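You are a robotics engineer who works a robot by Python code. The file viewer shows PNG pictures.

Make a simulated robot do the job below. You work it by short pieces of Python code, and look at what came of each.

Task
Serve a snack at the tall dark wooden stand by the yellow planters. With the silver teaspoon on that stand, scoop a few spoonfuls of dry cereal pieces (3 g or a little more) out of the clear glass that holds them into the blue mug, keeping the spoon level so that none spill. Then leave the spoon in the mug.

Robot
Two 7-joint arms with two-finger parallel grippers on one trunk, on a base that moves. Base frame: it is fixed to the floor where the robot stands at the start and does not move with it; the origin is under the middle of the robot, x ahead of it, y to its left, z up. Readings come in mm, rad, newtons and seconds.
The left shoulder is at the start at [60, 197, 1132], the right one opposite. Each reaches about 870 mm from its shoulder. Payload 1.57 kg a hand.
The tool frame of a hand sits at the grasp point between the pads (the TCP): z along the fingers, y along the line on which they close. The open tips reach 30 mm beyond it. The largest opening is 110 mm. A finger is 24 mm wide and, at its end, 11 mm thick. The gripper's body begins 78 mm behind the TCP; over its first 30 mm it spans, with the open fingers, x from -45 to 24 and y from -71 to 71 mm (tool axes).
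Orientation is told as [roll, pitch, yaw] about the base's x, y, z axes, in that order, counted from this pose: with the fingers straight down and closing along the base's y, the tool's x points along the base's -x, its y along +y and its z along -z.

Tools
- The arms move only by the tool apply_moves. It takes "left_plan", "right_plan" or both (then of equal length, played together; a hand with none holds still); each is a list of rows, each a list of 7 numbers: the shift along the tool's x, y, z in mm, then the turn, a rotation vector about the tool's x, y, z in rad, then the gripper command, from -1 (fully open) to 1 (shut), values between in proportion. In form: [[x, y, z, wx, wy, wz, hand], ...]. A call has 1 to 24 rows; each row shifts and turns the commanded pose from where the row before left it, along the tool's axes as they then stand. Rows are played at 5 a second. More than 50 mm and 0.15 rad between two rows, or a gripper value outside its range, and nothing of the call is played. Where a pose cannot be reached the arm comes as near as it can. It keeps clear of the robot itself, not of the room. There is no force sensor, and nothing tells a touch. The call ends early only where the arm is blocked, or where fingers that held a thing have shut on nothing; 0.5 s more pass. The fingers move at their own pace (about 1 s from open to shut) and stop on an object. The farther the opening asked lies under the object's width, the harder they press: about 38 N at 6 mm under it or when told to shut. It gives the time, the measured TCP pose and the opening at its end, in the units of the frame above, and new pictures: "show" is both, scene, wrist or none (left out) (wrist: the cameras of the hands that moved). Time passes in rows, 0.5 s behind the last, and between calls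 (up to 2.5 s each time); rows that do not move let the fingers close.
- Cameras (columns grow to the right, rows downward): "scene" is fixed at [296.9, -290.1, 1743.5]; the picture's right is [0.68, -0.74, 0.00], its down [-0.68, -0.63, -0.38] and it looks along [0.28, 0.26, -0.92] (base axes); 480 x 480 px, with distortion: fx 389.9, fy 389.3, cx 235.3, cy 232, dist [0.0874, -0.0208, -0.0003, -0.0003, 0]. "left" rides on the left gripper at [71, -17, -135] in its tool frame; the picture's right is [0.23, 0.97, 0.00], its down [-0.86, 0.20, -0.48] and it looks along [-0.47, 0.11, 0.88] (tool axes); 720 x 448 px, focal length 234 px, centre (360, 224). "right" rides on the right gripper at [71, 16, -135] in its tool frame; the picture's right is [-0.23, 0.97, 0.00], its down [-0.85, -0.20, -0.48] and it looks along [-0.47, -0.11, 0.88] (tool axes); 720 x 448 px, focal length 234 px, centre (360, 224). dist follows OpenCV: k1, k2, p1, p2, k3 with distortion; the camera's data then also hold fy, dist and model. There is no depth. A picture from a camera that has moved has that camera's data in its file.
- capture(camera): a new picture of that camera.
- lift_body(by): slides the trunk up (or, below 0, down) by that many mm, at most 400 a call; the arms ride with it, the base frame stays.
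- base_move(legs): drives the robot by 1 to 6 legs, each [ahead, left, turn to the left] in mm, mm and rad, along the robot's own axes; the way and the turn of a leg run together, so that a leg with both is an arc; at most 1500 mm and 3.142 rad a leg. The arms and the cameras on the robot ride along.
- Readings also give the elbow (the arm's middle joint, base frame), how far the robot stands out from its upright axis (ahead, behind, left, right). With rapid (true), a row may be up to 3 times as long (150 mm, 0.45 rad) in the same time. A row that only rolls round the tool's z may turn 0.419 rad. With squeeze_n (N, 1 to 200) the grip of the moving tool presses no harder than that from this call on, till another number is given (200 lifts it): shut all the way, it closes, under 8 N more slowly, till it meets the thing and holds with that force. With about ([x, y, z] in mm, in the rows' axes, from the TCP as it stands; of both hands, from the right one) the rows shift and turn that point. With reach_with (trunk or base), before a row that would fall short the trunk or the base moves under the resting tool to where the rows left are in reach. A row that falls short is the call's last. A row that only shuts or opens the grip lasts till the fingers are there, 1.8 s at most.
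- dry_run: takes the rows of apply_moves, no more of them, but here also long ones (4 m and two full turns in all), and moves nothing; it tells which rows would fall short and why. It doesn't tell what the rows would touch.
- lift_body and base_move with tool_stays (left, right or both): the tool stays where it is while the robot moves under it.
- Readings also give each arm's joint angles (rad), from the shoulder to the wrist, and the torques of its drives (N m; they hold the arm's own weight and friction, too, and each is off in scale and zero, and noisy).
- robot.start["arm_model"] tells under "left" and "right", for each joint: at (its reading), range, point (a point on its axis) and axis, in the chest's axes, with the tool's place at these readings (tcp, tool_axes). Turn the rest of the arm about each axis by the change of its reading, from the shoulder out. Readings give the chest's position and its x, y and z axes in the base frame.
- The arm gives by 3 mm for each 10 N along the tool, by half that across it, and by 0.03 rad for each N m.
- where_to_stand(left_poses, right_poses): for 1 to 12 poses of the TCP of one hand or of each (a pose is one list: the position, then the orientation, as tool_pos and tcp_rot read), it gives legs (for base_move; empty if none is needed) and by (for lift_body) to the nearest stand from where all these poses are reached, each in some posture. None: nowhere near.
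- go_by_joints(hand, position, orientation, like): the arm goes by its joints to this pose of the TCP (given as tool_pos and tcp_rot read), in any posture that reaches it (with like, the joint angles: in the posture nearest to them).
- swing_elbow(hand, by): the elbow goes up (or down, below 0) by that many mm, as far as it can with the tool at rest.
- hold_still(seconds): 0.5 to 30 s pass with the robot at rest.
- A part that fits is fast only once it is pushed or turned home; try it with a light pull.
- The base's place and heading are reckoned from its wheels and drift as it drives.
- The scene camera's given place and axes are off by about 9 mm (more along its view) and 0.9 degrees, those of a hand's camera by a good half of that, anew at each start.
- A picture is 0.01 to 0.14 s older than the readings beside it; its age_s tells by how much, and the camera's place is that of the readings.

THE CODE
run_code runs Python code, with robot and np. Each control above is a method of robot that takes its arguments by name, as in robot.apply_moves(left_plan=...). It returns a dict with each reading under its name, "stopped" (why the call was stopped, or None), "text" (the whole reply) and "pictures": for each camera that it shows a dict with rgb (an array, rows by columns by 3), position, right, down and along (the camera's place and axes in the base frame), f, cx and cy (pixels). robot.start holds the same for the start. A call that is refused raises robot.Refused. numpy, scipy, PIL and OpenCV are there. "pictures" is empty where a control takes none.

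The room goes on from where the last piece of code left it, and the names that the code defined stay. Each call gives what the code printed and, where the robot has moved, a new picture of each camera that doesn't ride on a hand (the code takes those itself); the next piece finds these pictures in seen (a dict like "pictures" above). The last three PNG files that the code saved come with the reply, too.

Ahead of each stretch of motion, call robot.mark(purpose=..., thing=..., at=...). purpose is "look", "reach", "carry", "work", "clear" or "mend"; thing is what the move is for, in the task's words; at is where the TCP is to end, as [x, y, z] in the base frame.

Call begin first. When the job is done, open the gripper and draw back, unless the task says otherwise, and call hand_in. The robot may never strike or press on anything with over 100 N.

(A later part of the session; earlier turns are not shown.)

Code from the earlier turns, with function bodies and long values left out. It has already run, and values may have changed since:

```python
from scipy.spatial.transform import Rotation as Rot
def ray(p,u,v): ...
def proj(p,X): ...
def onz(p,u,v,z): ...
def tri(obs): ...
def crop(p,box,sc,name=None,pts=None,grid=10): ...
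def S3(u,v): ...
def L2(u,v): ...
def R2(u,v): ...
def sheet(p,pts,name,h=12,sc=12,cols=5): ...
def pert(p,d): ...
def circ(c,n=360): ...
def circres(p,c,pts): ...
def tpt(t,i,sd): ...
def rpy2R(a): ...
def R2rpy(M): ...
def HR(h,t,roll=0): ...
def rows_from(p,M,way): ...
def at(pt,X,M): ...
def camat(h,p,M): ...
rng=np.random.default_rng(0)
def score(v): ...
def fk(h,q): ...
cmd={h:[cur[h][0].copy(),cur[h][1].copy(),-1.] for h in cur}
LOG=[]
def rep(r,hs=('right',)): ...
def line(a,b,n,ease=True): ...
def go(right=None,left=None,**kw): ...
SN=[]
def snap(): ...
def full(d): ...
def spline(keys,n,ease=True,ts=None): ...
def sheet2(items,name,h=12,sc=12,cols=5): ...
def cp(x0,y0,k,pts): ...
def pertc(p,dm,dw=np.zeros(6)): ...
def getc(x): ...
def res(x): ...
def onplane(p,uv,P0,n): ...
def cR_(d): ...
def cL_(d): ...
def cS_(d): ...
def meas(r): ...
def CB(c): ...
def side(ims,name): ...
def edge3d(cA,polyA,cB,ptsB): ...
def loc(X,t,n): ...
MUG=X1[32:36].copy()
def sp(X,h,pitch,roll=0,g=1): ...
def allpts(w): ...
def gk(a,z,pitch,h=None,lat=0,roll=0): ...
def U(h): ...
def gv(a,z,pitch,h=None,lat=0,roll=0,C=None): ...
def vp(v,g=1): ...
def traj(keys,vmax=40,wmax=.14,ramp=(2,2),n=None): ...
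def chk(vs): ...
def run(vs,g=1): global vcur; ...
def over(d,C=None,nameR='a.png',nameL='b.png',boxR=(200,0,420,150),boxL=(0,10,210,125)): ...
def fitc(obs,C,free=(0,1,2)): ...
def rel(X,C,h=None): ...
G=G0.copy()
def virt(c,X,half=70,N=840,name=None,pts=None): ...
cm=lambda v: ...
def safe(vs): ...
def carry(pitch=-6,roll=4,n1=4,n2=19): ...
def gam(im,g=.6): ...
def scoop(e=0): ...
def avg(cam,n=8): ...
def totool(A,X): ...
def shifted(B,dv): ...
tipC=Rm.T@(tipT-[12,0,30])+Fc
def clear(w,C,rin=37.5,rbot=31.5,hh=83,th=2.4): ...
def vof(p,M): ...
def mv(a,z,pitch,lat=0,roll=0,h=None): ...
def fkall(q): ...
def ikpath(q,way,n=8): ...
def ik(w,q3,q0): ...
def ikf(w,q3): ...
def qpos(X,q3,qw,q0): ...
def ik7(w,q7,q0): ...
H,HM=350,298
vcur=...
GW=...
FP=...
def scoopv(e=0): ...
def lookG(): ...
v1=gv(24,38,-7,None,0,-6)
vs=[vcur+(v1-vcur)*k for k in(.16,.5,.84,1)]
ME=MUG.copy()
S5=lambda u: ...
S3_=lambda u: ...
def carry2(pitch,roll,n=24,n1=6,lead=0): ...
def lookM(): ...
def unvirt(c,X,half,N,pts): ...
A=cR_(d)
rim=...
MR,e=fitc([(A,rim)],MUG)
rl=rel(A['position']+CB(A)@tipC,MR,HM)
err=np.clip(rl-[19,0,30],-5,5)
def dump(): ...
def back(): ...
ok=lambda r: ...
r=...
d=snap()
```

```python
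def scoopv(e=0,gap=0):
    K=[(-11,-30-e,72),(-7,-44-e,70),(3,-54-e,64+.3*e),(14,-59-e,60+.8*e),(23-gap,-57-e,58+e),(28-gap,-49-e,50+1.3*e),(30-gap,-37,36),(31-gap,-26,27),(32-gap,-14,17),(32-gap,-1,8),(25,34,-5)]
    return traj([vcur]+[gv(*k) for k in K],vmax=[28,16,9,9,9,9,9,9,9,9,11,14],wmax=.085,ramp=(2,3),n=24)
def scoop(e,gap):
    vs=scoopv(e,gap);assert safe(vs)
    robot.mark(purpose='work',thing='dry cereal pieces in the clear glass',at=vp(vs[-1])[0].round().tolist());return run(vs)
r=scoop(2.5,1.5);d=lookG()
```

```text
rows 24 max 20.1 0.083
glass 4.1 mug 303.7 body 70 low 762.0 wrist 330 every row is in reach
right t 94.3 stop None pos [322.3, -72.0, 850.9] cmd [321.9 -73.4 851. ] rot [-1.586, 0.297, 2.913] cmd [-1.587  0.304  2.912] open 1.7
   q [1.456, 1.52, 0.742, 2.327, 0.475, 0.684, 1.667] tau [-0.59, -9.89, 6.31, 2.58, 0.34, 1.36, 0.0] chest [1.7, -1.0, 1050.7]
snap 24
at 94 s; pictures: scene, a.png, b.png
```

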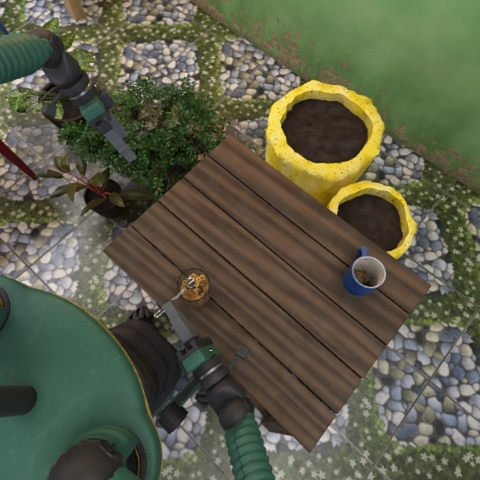

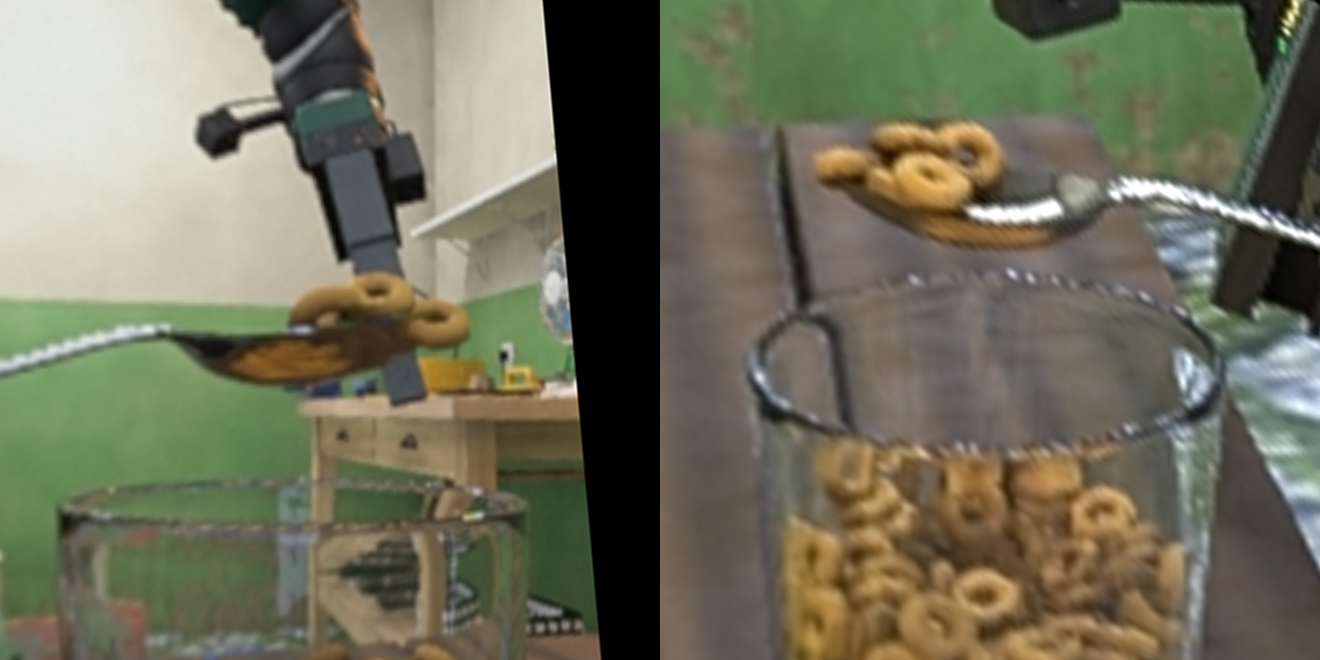

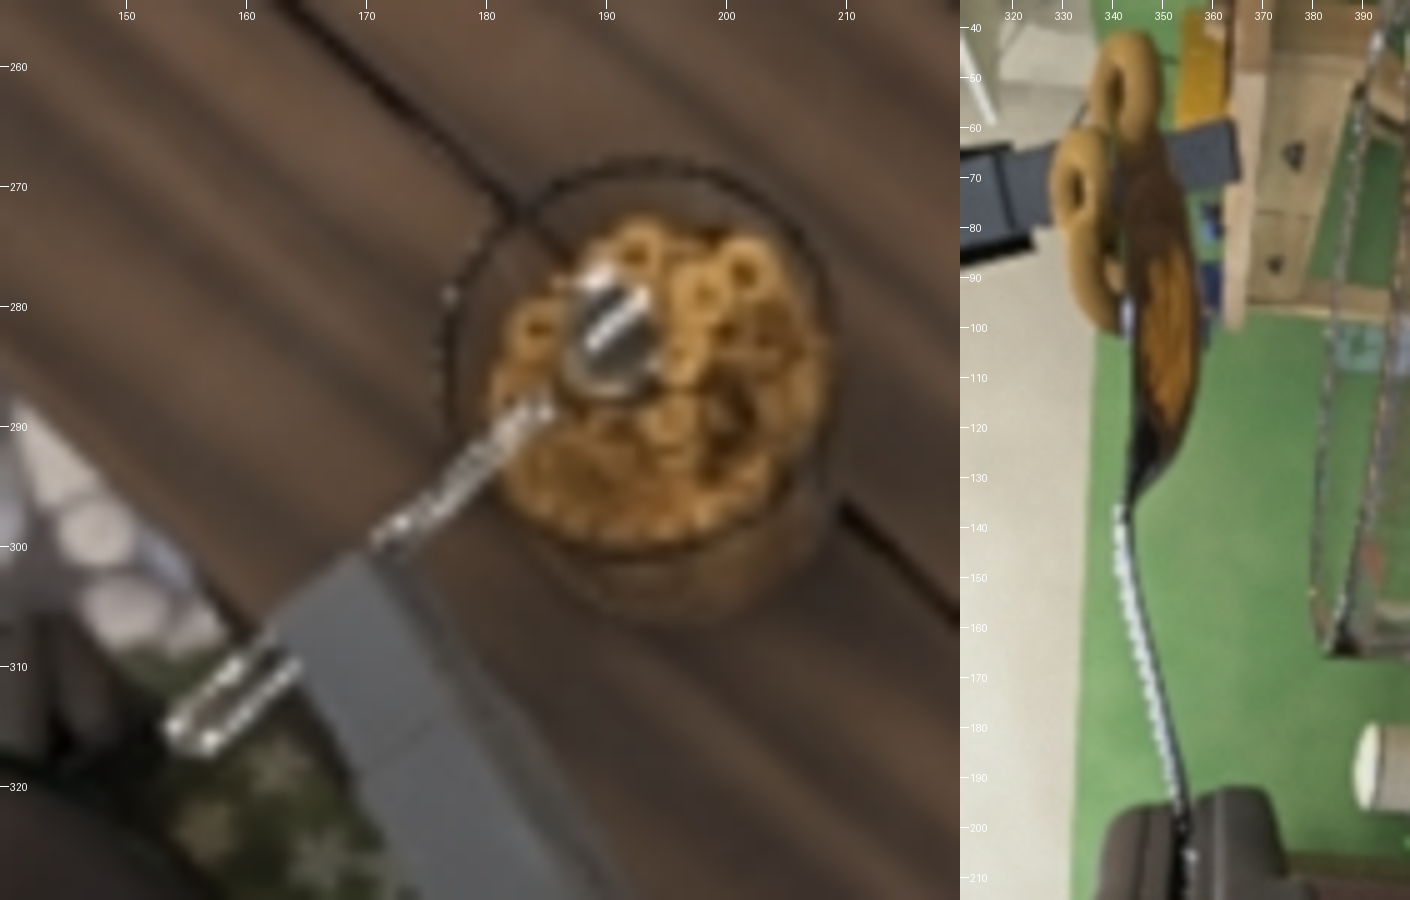

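```python
qa=LOG[-1]['right_joint angles'];print(LOG[-1]['right_elbow'])
a,b=gv(24,46,-6,None,0,-2),mv(19,30,-6,0,-2)
vv=[a,a*.75+b*.25,(a+b)/2,a*.25+b*.75,b,mv(15,-16,33),mv(4,-36,68),mv(0,22,66),(mv(0,22,66)+gv(-8,16,72))/2,gv(-8,16,72),gv(23,-57,58),a,a*.75+b*.25,(a+b)/2,a*.25+b*.75,b]
for q,e in ikpath(qa,[vp(v) for v in vv]):print('   ',q.round(2),e.round())
```

```text
[121.6, -503.1, 1042.4]
    [1.48 1.47 0.78 2.37 0.49 0.65 1.67] [ 115. -504. 1058.]
    [1.56 1.52 0.85 2.27 0.59 0.61 1.68] [  91. -508. 1043.]
    [1.59 1.62 0.96 2.15 0.7  0.5  1.66] [  85. -506. 1014.]
    [1.57 1.77 1.1  1.99 0.79 0.33 1.61] [  94. -497.  972.]
    [1.47 1.97 1.3  1.77 0.84 0.14 1.52] [ 124. -474.  920.]
    [1.44 1.85 1.27 1.79 1.17 0.2  1.99] [ 132. -486.  955.]
    [1.34 1.56 1.13 1.7  1.29 0.4  2.75] [ 163. -492. 1039.]
    [1.39 1.48 1.24 1.8  1.36 0.31 2.71] [ 150. -496. 1066.]
    [1.49 1.21 1.03 2.17 1.01 0.67 3.02] [ 114. -491. 1142.]
    [1.41 1.12 0.95 2.43 0.79 0.79 3.06] [ 136. -476. 1168.]
    [1.34 1.4  0.79 2.26 0.61 0.73 2.77] [ 157. -493. 1078.]
    [1.6  1.6  0.86 2.37 0.16 0.59 1.98] [  78. -507. 1017.]
    [1.67 1.66 0.94 2.27 0.24 0.53 1.99] [  58. -505. 1001.]
    [1.68 1.76 1.04 2.15 0.31 0.42 1.99] [  59. -500.  974.]
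    [1.62 1.89 1.17 1.99 0.36 0.26 1.98] [  79. -489.  940.]
    [1.49 2.04 1.35 1.77 0.37 0.11 1.94] [ 119. -467.  904.]
at 94 s; pictures: none, as the robot has not moved
```

```python
robot.mark(purpose='carry',thing='spoonful of dry cereal pieces to the blue mug',at=vp(b)[0].round().tolist())
r=robot.swing_elbow(hand='right',by=105);rep(r);print(r['right_elbow'])
d=snap()
side([crop(k['right'],(320,35,370,140),10).rotate(-90,expand=True).resize((735,350)) for k in SN[-2:]],'c.png')
if ok(r) and np.linalg.norm(np.array(r['right_tool_pos'])-cmd['right'][0])<5:
    r=carry2(-6,-2);d=lookM()
```

```text
right t 96.0 stop None pos [322.3, -72.0, 850.9] cmd [321.9 -73.4 851. ] rot [-1.589, 0.307, 2.911] cmd [-1.587  0.304  2.912] open 1.7
   q [0.808, 1.164, 0.255, 2.325, 1.164, 1.236, 1.059] tau [0.22, -11.44, 3.94, 1.06, -0.35, 1.43, -0.05] chest [2.0, -0.7, 1051.1]
[274.7, -406.8, 1144.0]
snap 25
rows 24 max 26.7 0.064
glass 8.2 mug 16.0 body 71 low 768.0 wrist 448 every row is in reach
right t 100.9 stop None pos [639.1, -281.5, 851.4] cmd [ 636.  -284.1  851.9] rot [-1.553, 0.319, 2.018] cmd [-1.552  0.323  2.012] open 1.7
   q [0.874, 1.223, 0.456, 1.772, 1.95, 1.094, 1.251] tau [-0.3, -16.32, 5.42, -2.91, -0.01, 1.4, -0.04] chest [3.8, -1.8, 1051.6]
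snap 26
at 101 s; pictures: scene, c.png, a.png, b.png
```

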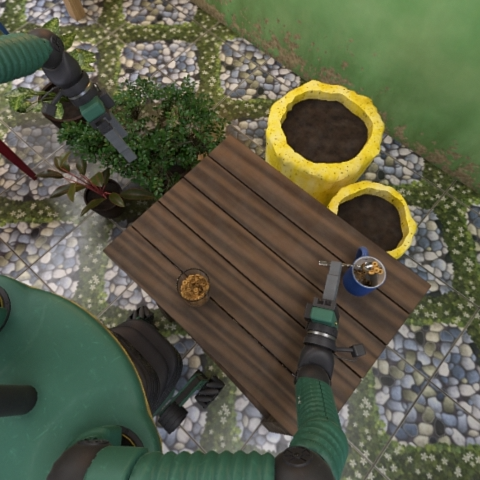

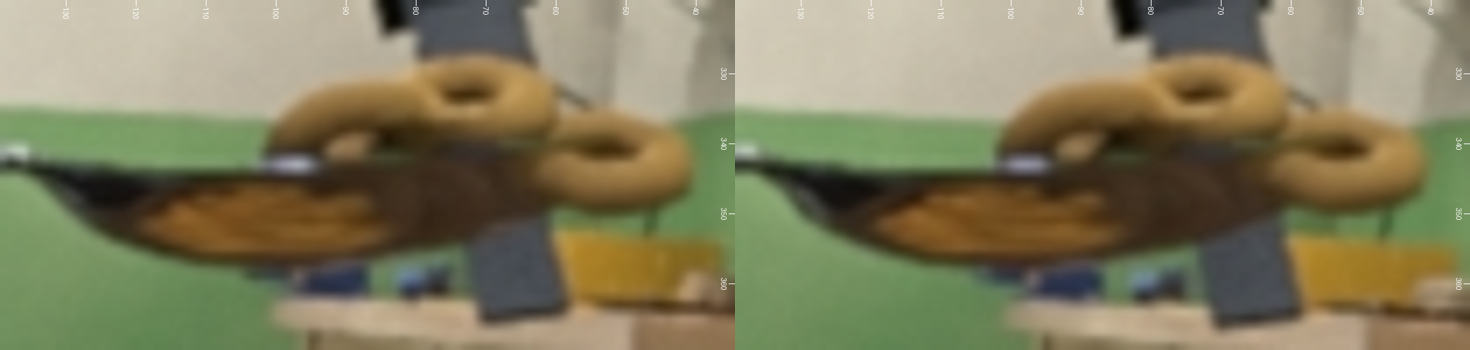

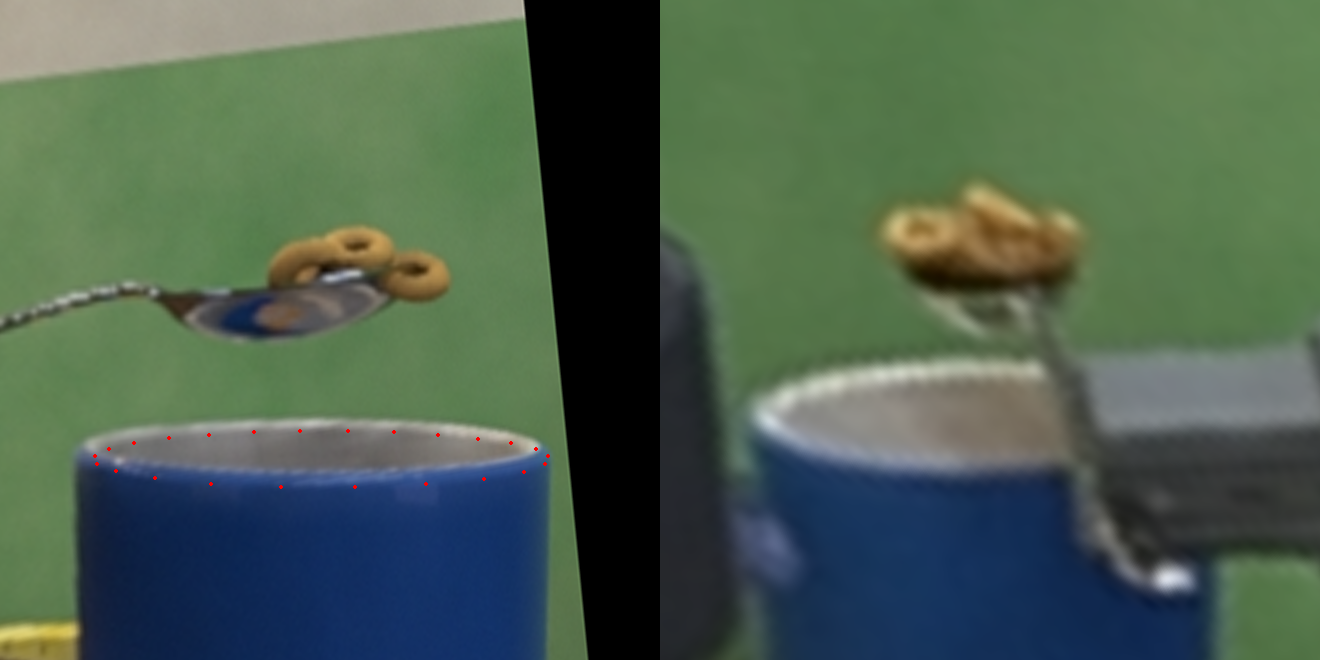

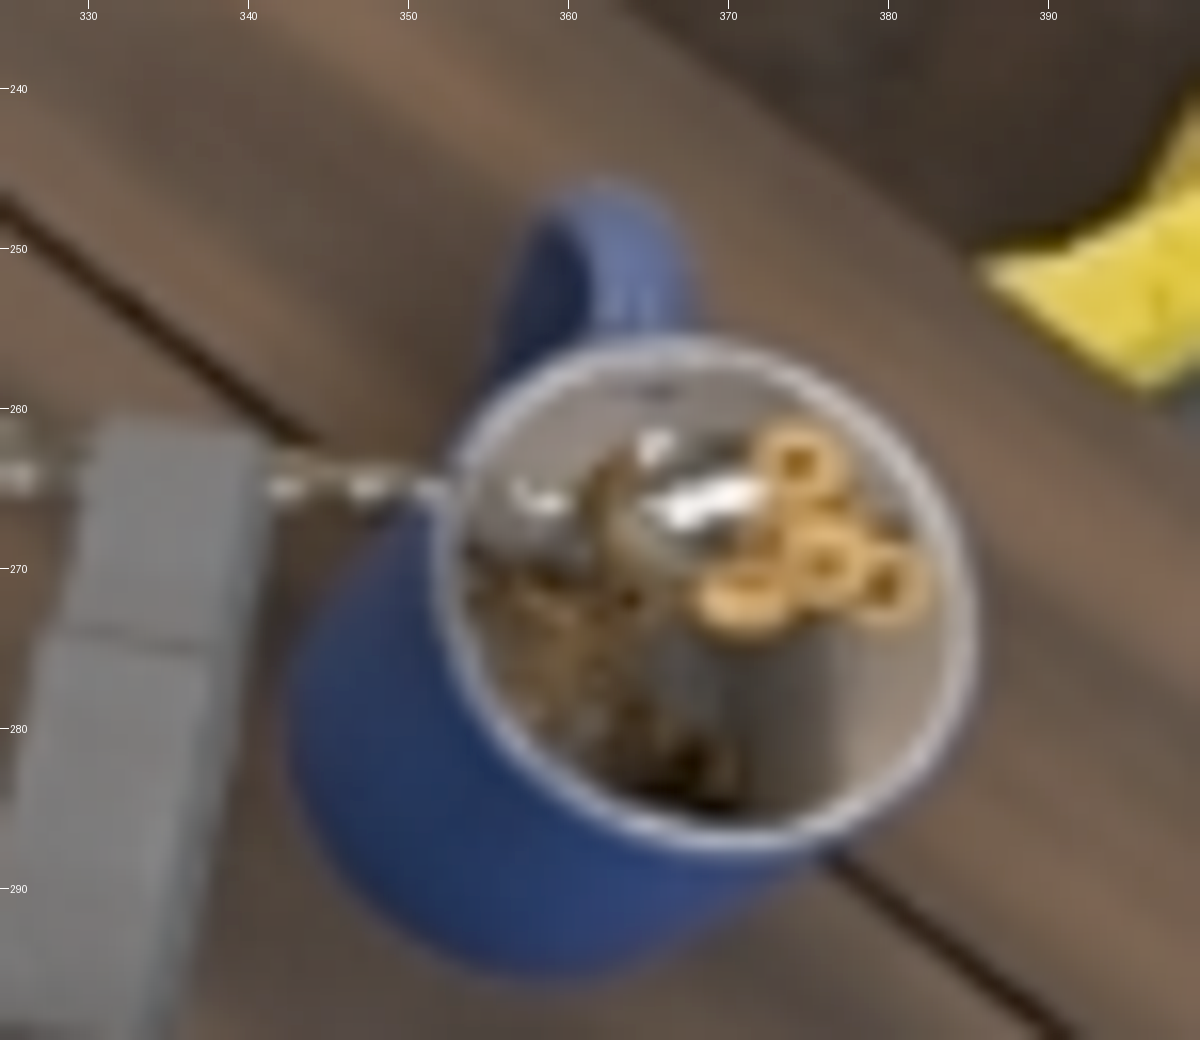

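```python
ME[:3]+=-2*U(HM+90)
def scoopv(e=0,gap=0,lat=0):
    K=[(-10,-30-e,72,lat*.5),(-6,-44-e,70+.2*e,lat*.8),(3,-54-e,64+.6*e,lat),(14,-59-e,60+.9*e,lat*.8),(23-gap,-57-e,58+1.1*e,lat*.4),(28-gap,-49-e,50+1.3*e,0),(30-gap,-39,37.5,0),(31-gap,-27,27.5,0),(32-gap,-14,17,0),(32-gap,-1,8,0),(25,34,-5,0)]
    return traj([vcur]+[gv(*k[:3],lat=k[3]) for k in K],vmax=[28,16,9,9,9,9,9,9,9,9,11,14],wmax=.085,ramp=(2,3),n=24)
r=dump()
if ok(r):r=back()
d=snap();side([virt(cR_(d),GW[:3]+[0,0,25],half=55,N=660),virt(cL_(d),GW[:3]-[0,0,25],half=55,N=660,pts=circ(GW,24))],'c.png')
if ok(r):
    vs=scoopv(6,1,5)
    if safe(vs):
        robot.mark(purpose='work',thing='dry cereal pieces in the clear glass',at=vp(vs[-1])[0].round().tolist());r=run(vs);d=lookG()
    else:
        for v in vs:print(rel(v[:3],G),v[4].round(),clear(vp(v),G))
```

```text
rows 13 max 8.7 0.123
glass 205.3 mug 12.1 body 73 low 772.0 wrist 462 every row is in reach
right t 104.0 stop None pos [652.5, -316.3, 895.2] cmd [ 652.  -317.7  895.5] rot [-1.49, -0.967, 1.964] cmd [-1.494 -0.968  1.966] open 1.7
   q [1.016, 1.166, 0.606, 1.719, 1.778, 0.913, 2.702] tau [0.15, -16.97, 6.81, -3.09, 0.23, 1.41, -0.05] chest [2.5, -0.8, 1050.5]
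rows 15 max 41.1 0.097
glass 29.2 mug 16.5 body 98 low 804.0 wrist 460 every row is in reach
right t 107.9 stop None pos [347.1, -76.6, 945.6] cmd [347.2 -77.8 944.9] rot [-1.483, -1.038, 2.869] cmd [-1.481 -1.037  2.863] open 1.7
   q [1.045, 0.833, 0.59, 2.431, 1.115, 1.129, 2.768] tau [-0.6, -9.52, 4.17, -0.4, 0.25, 1.34, -0.03] chest [2.1, -0.4, 1050.6]
snap 27
rows 24 max 21.0 0.087
glass 4.0 mug 294.2 body 70 low 762.0 wrist 335 every row is in reach
right t 113.1 stop None pos [321.1, -71.7, 849.9] cmd [321.9 -73.4 851. ] rot [-1.587, 0.3, 2.914] cmd [-1.587  0.304  2.912] open 1.7
   q [1.272, 1.372, 0.618, 2.332, 0.782, 0.82, 1.384] tau [0.03, -10.66, 5.77, 2.37, 0.05, 1.39, -0.06] chest [3.0, -0.3, 1049.9]
snap 28
at 113 s; pictures: scene, c.png, a.png, b.png
```

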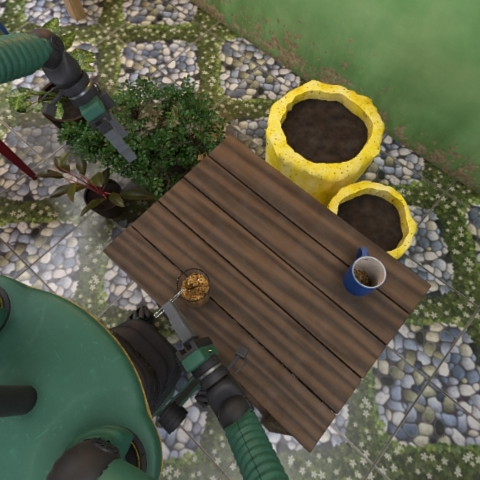

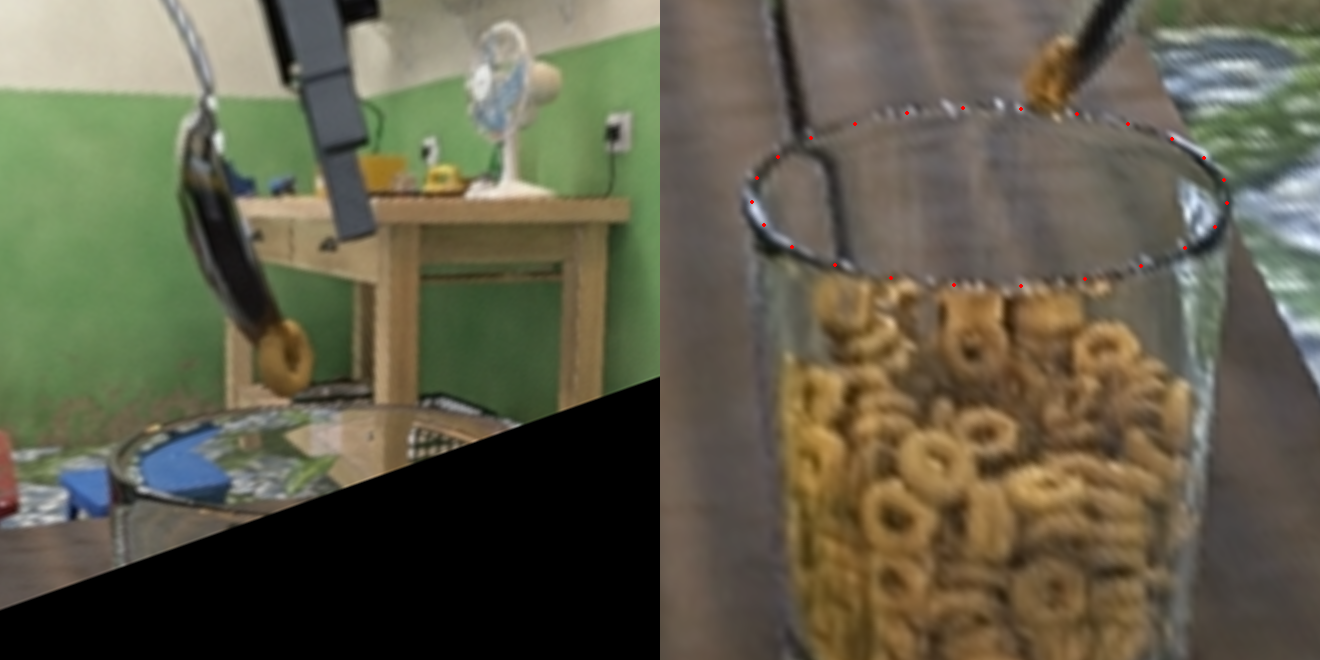

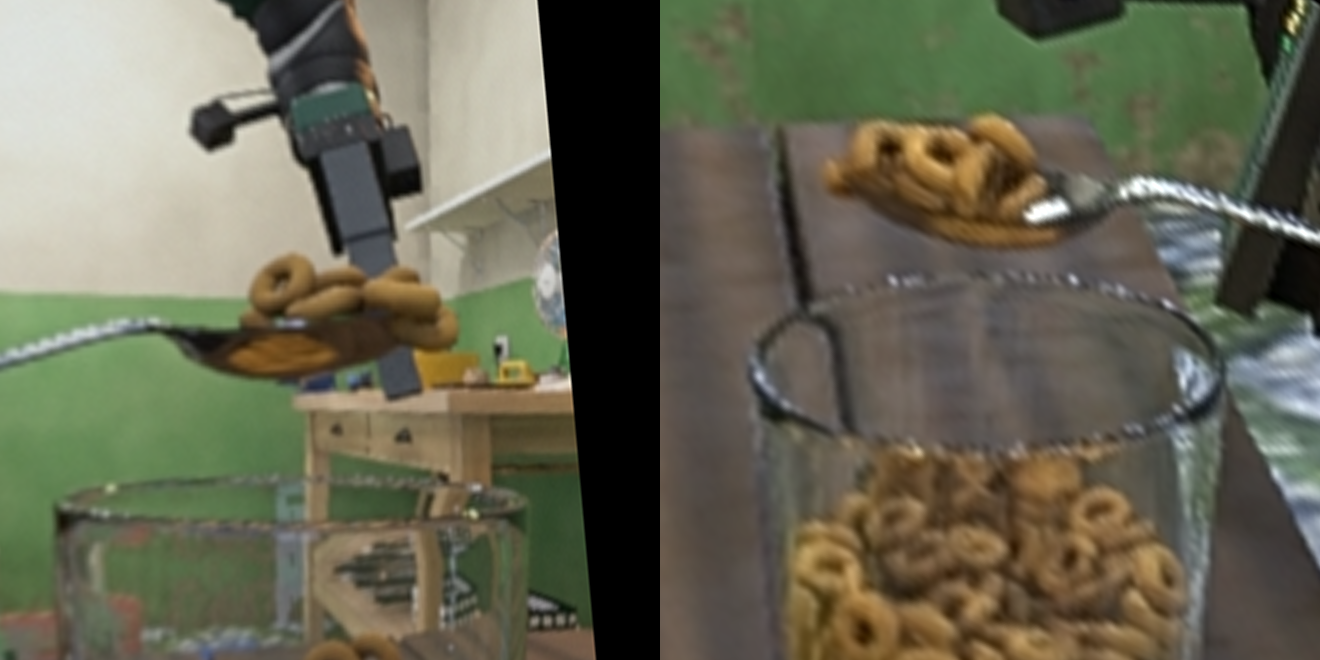

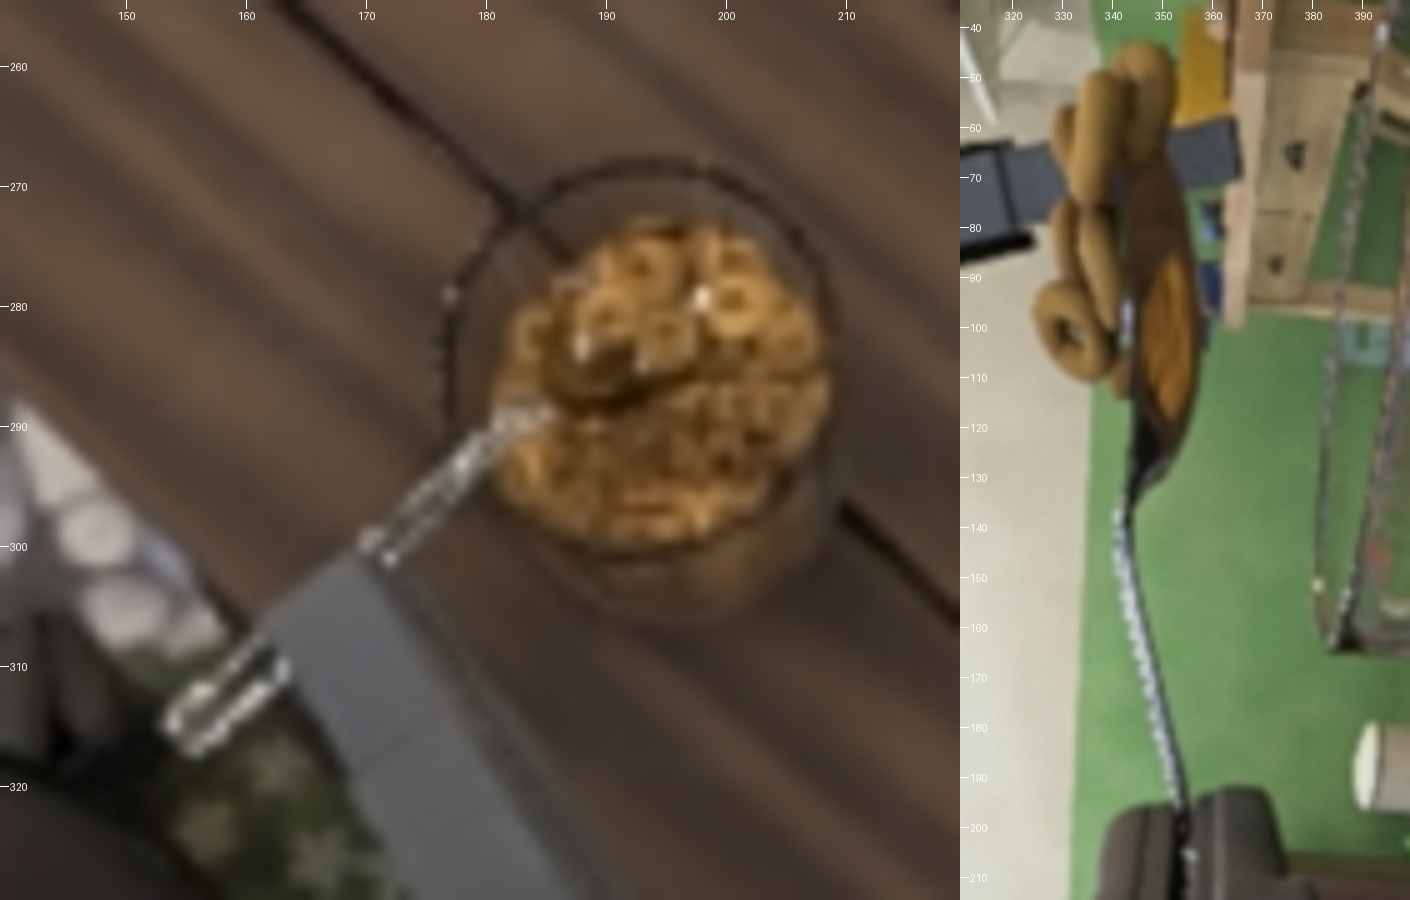

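```python
qa=LOG[-1]['right_joint angles']
a,b=gv(24,46,-6,None,0,-4),mv(17,30,-6,0,-4)
for q,e in ikpath(qa,[vp(v) for v in [a,a*.75+b*.25,(a+b)/2,a*.25+b*.75,b,mv(15,-16,33),mv(4,-36,68),mv(15,-70,68)]]):print('   ',q.round(2),e.round())
robot.mark(purpose='carry',thing='spoonful of dry cereal pieces to the blue mug',at=vp(b)[0].round().tolist())
r=run([vcur+(a-vcur)*k for k in(.16,.5,.84,1)]);d=snap()
side([crop(k['right'],(315,35,365,140),10).rotate(-90,expand=True).resize((735,350)) for k in SN[-2:]],'c.png')
side([virt(cL_(k),GW[:3]+[5,0,z],half=35,N=700) for k,z in((SN[-2],34),(d,45))],'a.png')
```

```text
[1.3  1.28 0.66 2.4  0.81 0.77 1.39] [ 164. -485. 1113.]
    [1.38 1.31 0.72 2.29 0.94 0.75 1.39] [ 141. -494. 1104.]
    [1.42 1.39 0.81 2.17 1.11 0.68 1.36] [ 132. -499. 1084.]
    [1.42 1.5  0.93 2.02 1.32 0.55 1.26] [ 136. -500. 1051.]
    [1.35 1.64 1.07 1.81 1.59 0.42 1.05] [ 158. -491. 1011.]
    [1.35 1.61 1.08 1.79 1.54 0.45 1.82] [ 160. -492. 1022.]
    [1.29 1.46 1.03 1.71 1.43 0.51 2.7 ] [ 175. -487. 1066.]
    [1.25 1.52 0.97 1.61 1.36 0.57 2.74] [ 186. -483. 1047.]
right t 114.6 stop None pos [322.0, -71.9, 862.3] cmd [320.9 -73.9 863.3] rot [-1.518, 0.321, 2.935] cmd [-1.515  0.325  2.927] open 1.7
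   q [1.29, 1.281, 0.661, 2.396, 0.817, 0.768, 1.389] tau [-0.4, -9.58, 5.75, 2.04, 0.13, 1.38, -0.04] chest [3.0, -0.3, 1049.9]
snap 29
at 115 s; pictures: scene, c.png, a.png
```

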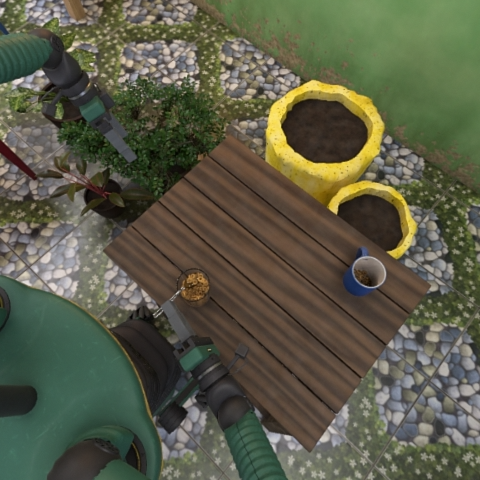

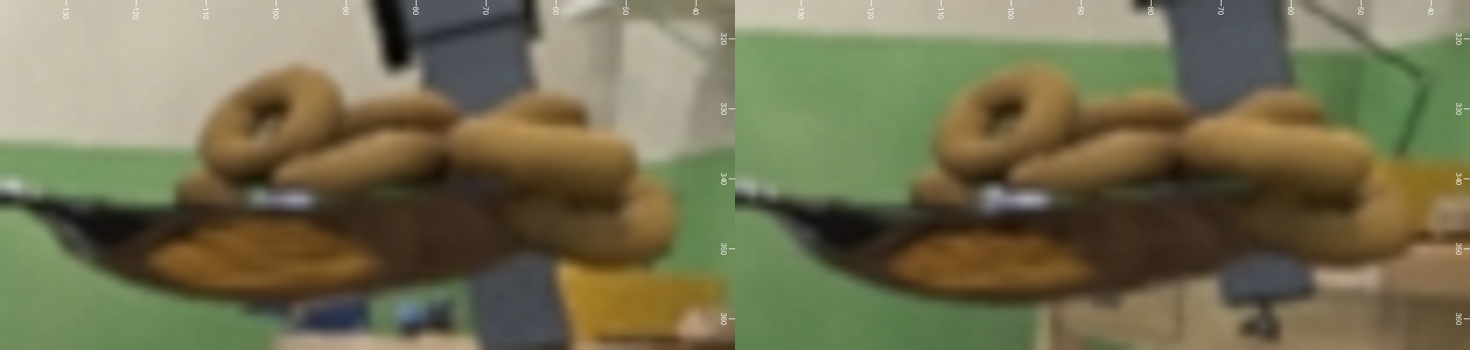

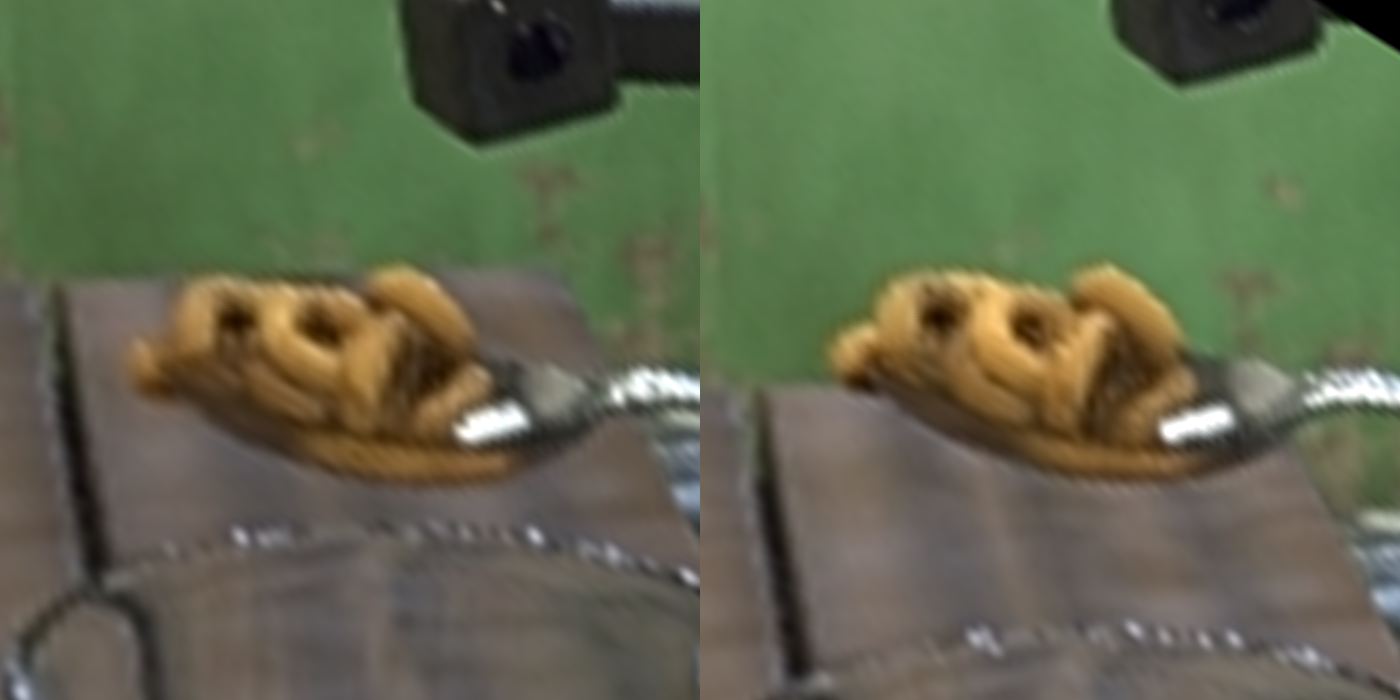

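```python
HM=301
r=carry2(-6,-4);d=lookM()
```

```text
rows 24 max 26.6 0.06
glass 8.2 mug 16.1 body 76 low 774.0 wrist 451 every row is in reach
right t 119.7 stop None pos [631.0, -286.5, 851.9] cmd [ 631.  -288.5  852.9] rot [-1.515, 0.327, 2.072] cmd [-1.515  0.325  2.072] open 1.7
   q [1.321, 1.587, 1.014, 1.765, 1.438, 0.49, 1.239] tau [0.26, -13.58, 9.8, 0.2, 0.0, 1.34, -0.04] chest [2.6, -0.6, 1053.6]
snap 30
at 120 s; pictures: scene, a.png, b.png
```

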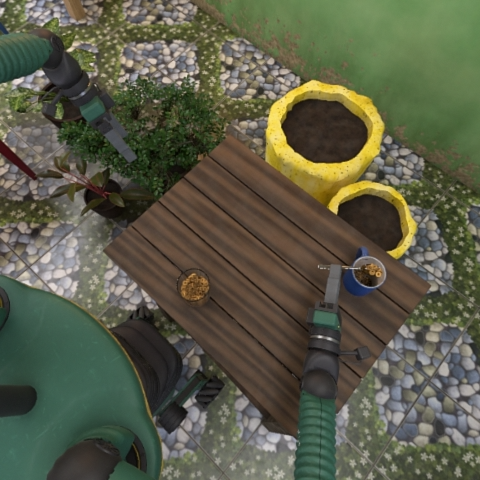

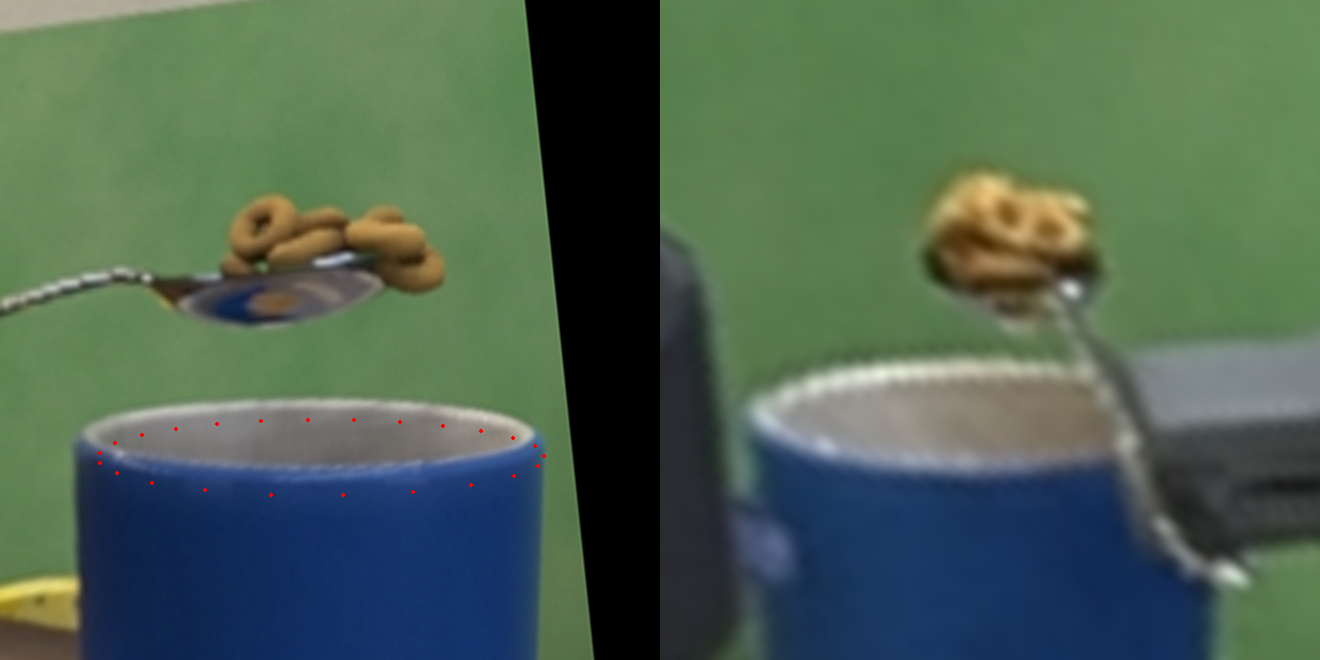

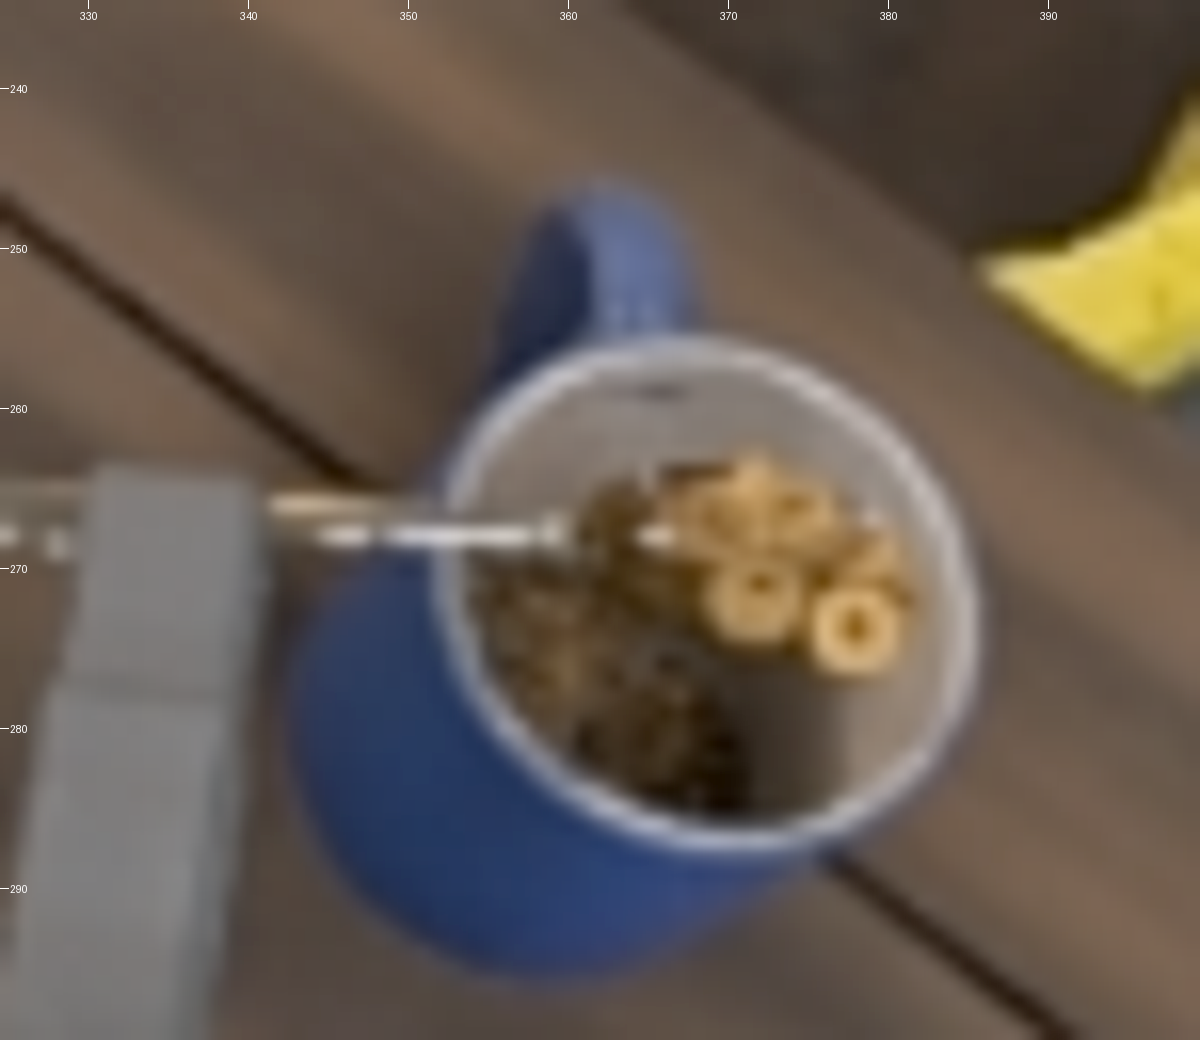

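```python
A=cR_(d);rim=unvirt(A,vcur[:3]-20*U(HM)-[0,0,10],55,660,[(87,435),(130,416),(200,406),(310,402),(410,407),(490,419),(531,438),(490,455),(410,465),(310,468),(200,463),(125,452)])
MR,e=fitc([(A,rim)],MUG);rl=rel(A['position']+CB(A)@tipC,MR,HM);print(MR,e,rl)
def mkFP(o):return np.array([(x,k*(o/2+y),z) for x in np.linspace(-12,12,5) for k in(-1,1) for y in(0,5.5,11) for z in(30,25,20,15,10,6)]+[(x,k*(o/2+y),z) for x in(-12,0,12) for k in(-1,1) for y in(0,9,18) for z in range(-78,8,4)]+[(x,y,-78) for x in(-45,24) for y in range(-70,71,10)])
FP0=FP.copy();FP=mkFP(15);qa=LOG[-1]['right_joint angles'];cand=[]
for i in range(9000):
    h,pt,ro,a,la=rng.uniform([235,58,-75,8,-10],[305,76,0,24,10]);v=mv(a,-75,pt,la,ro,h);w=vp(v);c=cm(v)
    az=np.degrees(np.arctan2(w[1][1,2],w[1][0,2]))
    if c[0]>9 and min(c)>5 and 25<az<50:cand.append((Rot.from_matrix(cmd['right'][1].T@w[1]).magnitude()-.03*min(c[2],8),v,c,az,a,la))
cand.sort(key=lambda c:c[0]);print(len(cand))
for c in cand[:8]:
    q=ikpath(qa,[vp((vcur+c[1])/2),vp(c[1])]);print(round(c[0],2),c[1].round(),c[2],np.round(c[3:]),vp(c[1])[1][:,2],q[0][0].round(2),q[1][0].round(2))
FP=FP0
```

```text
[ 699.303 -336.934  842.509   37.219] 0.97 [18.9 -2.9 31.3]
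84
1.26 [ 705. -362.  765.  264.   72.  -58.] [10.6, 21.0, 7.8] [49. 19. 10.] [ 0.619  0.723 -0.308] [ 1.25  1.39  1.22  1.74  2.09 -0.11  1.57] [ 1.09  1.84  1.68  0.96  2.52 -1.01  1.31]
1.26 [ 701. -363.  765.  255.   69.  -62.] [10.9, 16.3, 7.1] [44. 19.  9.] [ 0.675  0.642 -0.365] [1.15 1.2  1.06 1.78 2.52 0.06 1.33] [ 1.16  1.68  1.42  1.17  2.74 -0.74  1.31]
1.27 [ 705. -360.  765.  265.   72.  -57.] [12.5, 20.0, 7.2] [49. 17.  9.] [ 0.623  0.722 -0.301] [ 1.26  1.4   1.23  1.75  2.06 -0.11  1.59] [ 1.1   1.85  1.7   0.98  2.5  -1.    1.31]
1.27 [ 701. -364.  765.  256.   72.  -55.] [9.9, 21.3, 6.8] [38. 20.  9.] [ 0.748  0.589 -0.307] [1.17 1.24 1.07 1.8  2.51 0.12 1.32] [ 1.24  1.74  1.45  1.3   2.69 -0.59  1.34]
1.28 [ 705. -363.  765.  267.   74.  -52.] [10.3, 24.6, 7.1] [48. 20.  9.] [ 0.652  0.712 -0.261] [ 1.31  1.54  1.33  1.75  1.82 -0.19  1.72] [ 1.12  1.93  1.79  1.01  2.42 -1.    1.34]
1.28 [ 698. -363.  765.  251.   71.  -66.] [9.9, 21.0, 8.2] [45. 18.  7.] [ 0.67   0.66  -0.341] [1.13 1.18 1.05 1.77 2.57 0.03 1.35] [ 1.16  1.69  1.42  1.13  2.79 -0.78  1.3 ]
1.28 [ 700. -361.  765.  249.   71.  -59.] [12.9, 17.6, 7.2] [36. 16.  9.] [ 0.766  0.552 -0.33 ] [1.12 1.17 1.02 1.81 2.69 0.16 1.24] [ 1.24  1.64  1.35  1.36  2.83 -0.48  1.32]
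1.29 [ 699. -361.  765.  253.   72.  -65.] [11.2, 20.4, 7.8] [46. 17.  7.] [ 0.653  0.68  -0.334] [1.15 1.2  1.08 1.76 2.5  0.01 1.38] [ 1.15  1.71  1.46  1.09  2.75 -0.84  1.3 ]
at 120 s; pictures: none, as the robot has not moved
```

```python
ME[:3]+=2*U(HM+90)+[0,0,-.7]
FP=mkFP(15)
for h,pt,ro,a in[(301,68,0,14),(298,72,0,10),(298,72,0,20),(296,76,0,10),(296,76,0,18),(296,80,0,10),(296,80,0,0),(285,76,-12,12)]:
    for z in np.arange(-60,-85,-1.):
        if min(cm(mv(a,z,pt,0,ro,h)))<4:break
    v=mv(a,z+1,pt,0,ro,h);q=ikpath(qa,[vp(mv(9,-30,52)),vp(v)]);print(h,pt,ro,a,z+1,cm(v),q[-1][0].round(2))
FP=FP0
```

```text
301 68 0 14 -65.0 [19.7, 17.2, 4.2] [1.19 1.44 0.87 1.56 1.35 0.69 2.85]
298 72 0 10 -68.0 [19.7, 17.8, 4.3] [1.21 1.46 0.91 1.6  1.43 0.63 2.81]
298 72 0 20 -68.0 [15.2, 26.3, 4.7] [1.2  1.45 0.89 1.56 1.41 0.65 2.86]
296 76 0 10 -71.0 [19.7, 22.0, 4.6] [1.22 1.47 0.93 1.61 1.48 0.61 2.83]
296 76 0 18 -70.0 [16.8, 29.3, 4.1] [1.21 1.46 0.91 1.58 1.46 0.62 2.87]
296 80 0 10 -75.0 [19.5, 26.1, 4.2] [1.2  1.47 0.9  1.58 1.46 0.63 2.94]
296 80 0 0 -74.0 [17.8, 17.5, 4.4] [1.22 1.47 0.92 1.62 1.49 0.61 2.89]
285 76 -12 12 -73.0 [18.1, 22.5, 4.0] [1.2  1.43 0.91 1.6  1.46 0.58 2.9 ]
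at 120 s; pictures: none, as the robot has not moved
```

```python
vf=mv(14,-70.5,76,0,0,296)
vs=traj([vcur,mv(17,6,11,0,-3),mv(15,-16,33),mv(10,-31,52,h=300),mv(7,-40,69,h=298),mv(10,-54,75,h=296.5),vf],vmax=[14,14,14,14,10,8,6],wmax=.13,ramp=(2,3))
assert safe(vs)
robot.mark(purpose='work',thing='dry cereal pieces and silver teaspoon into the blue mug',at=vp(vs[-1])[0].round().tolist())
r=run(vs);d=snap()
side([virt(cR_(d),MUG[:3]+[0,0,10],half=55,N=660),virt(cL_(d),MUG[:3]+[0,0,15],half=55,N=660,pts=circ(MUG,24))],'a.png')
gam(crop({'rgb':avg('scene',4).astype('uint8')},(325,235,400,300),14),.8).save('b.png')
```

```text
rows 17 max 9.8 0.128
glass 210.1 mug 5.7 body 79 low 769.0 wrist 485 every row is in reach
right t 123.4 stop None pos [665.3, -332.1, 864.5] cmd [ 664.7 -335.7  866. ] rot [-1.465, -1.105, 1.905] cmd [-1.465 -1.107  1.906] open 1.7
   q [1.218, 1.48, 0.93, 1.602, 1.471, 0.602, 2.829] tau [-0.28, -16.0, 8.97, -1.8, 0.1, 1.36, 0.01] chest [2.7, -0.6, 1053.6]
snap 31
at 123 s; pictures: scene, a.png, b.png
```

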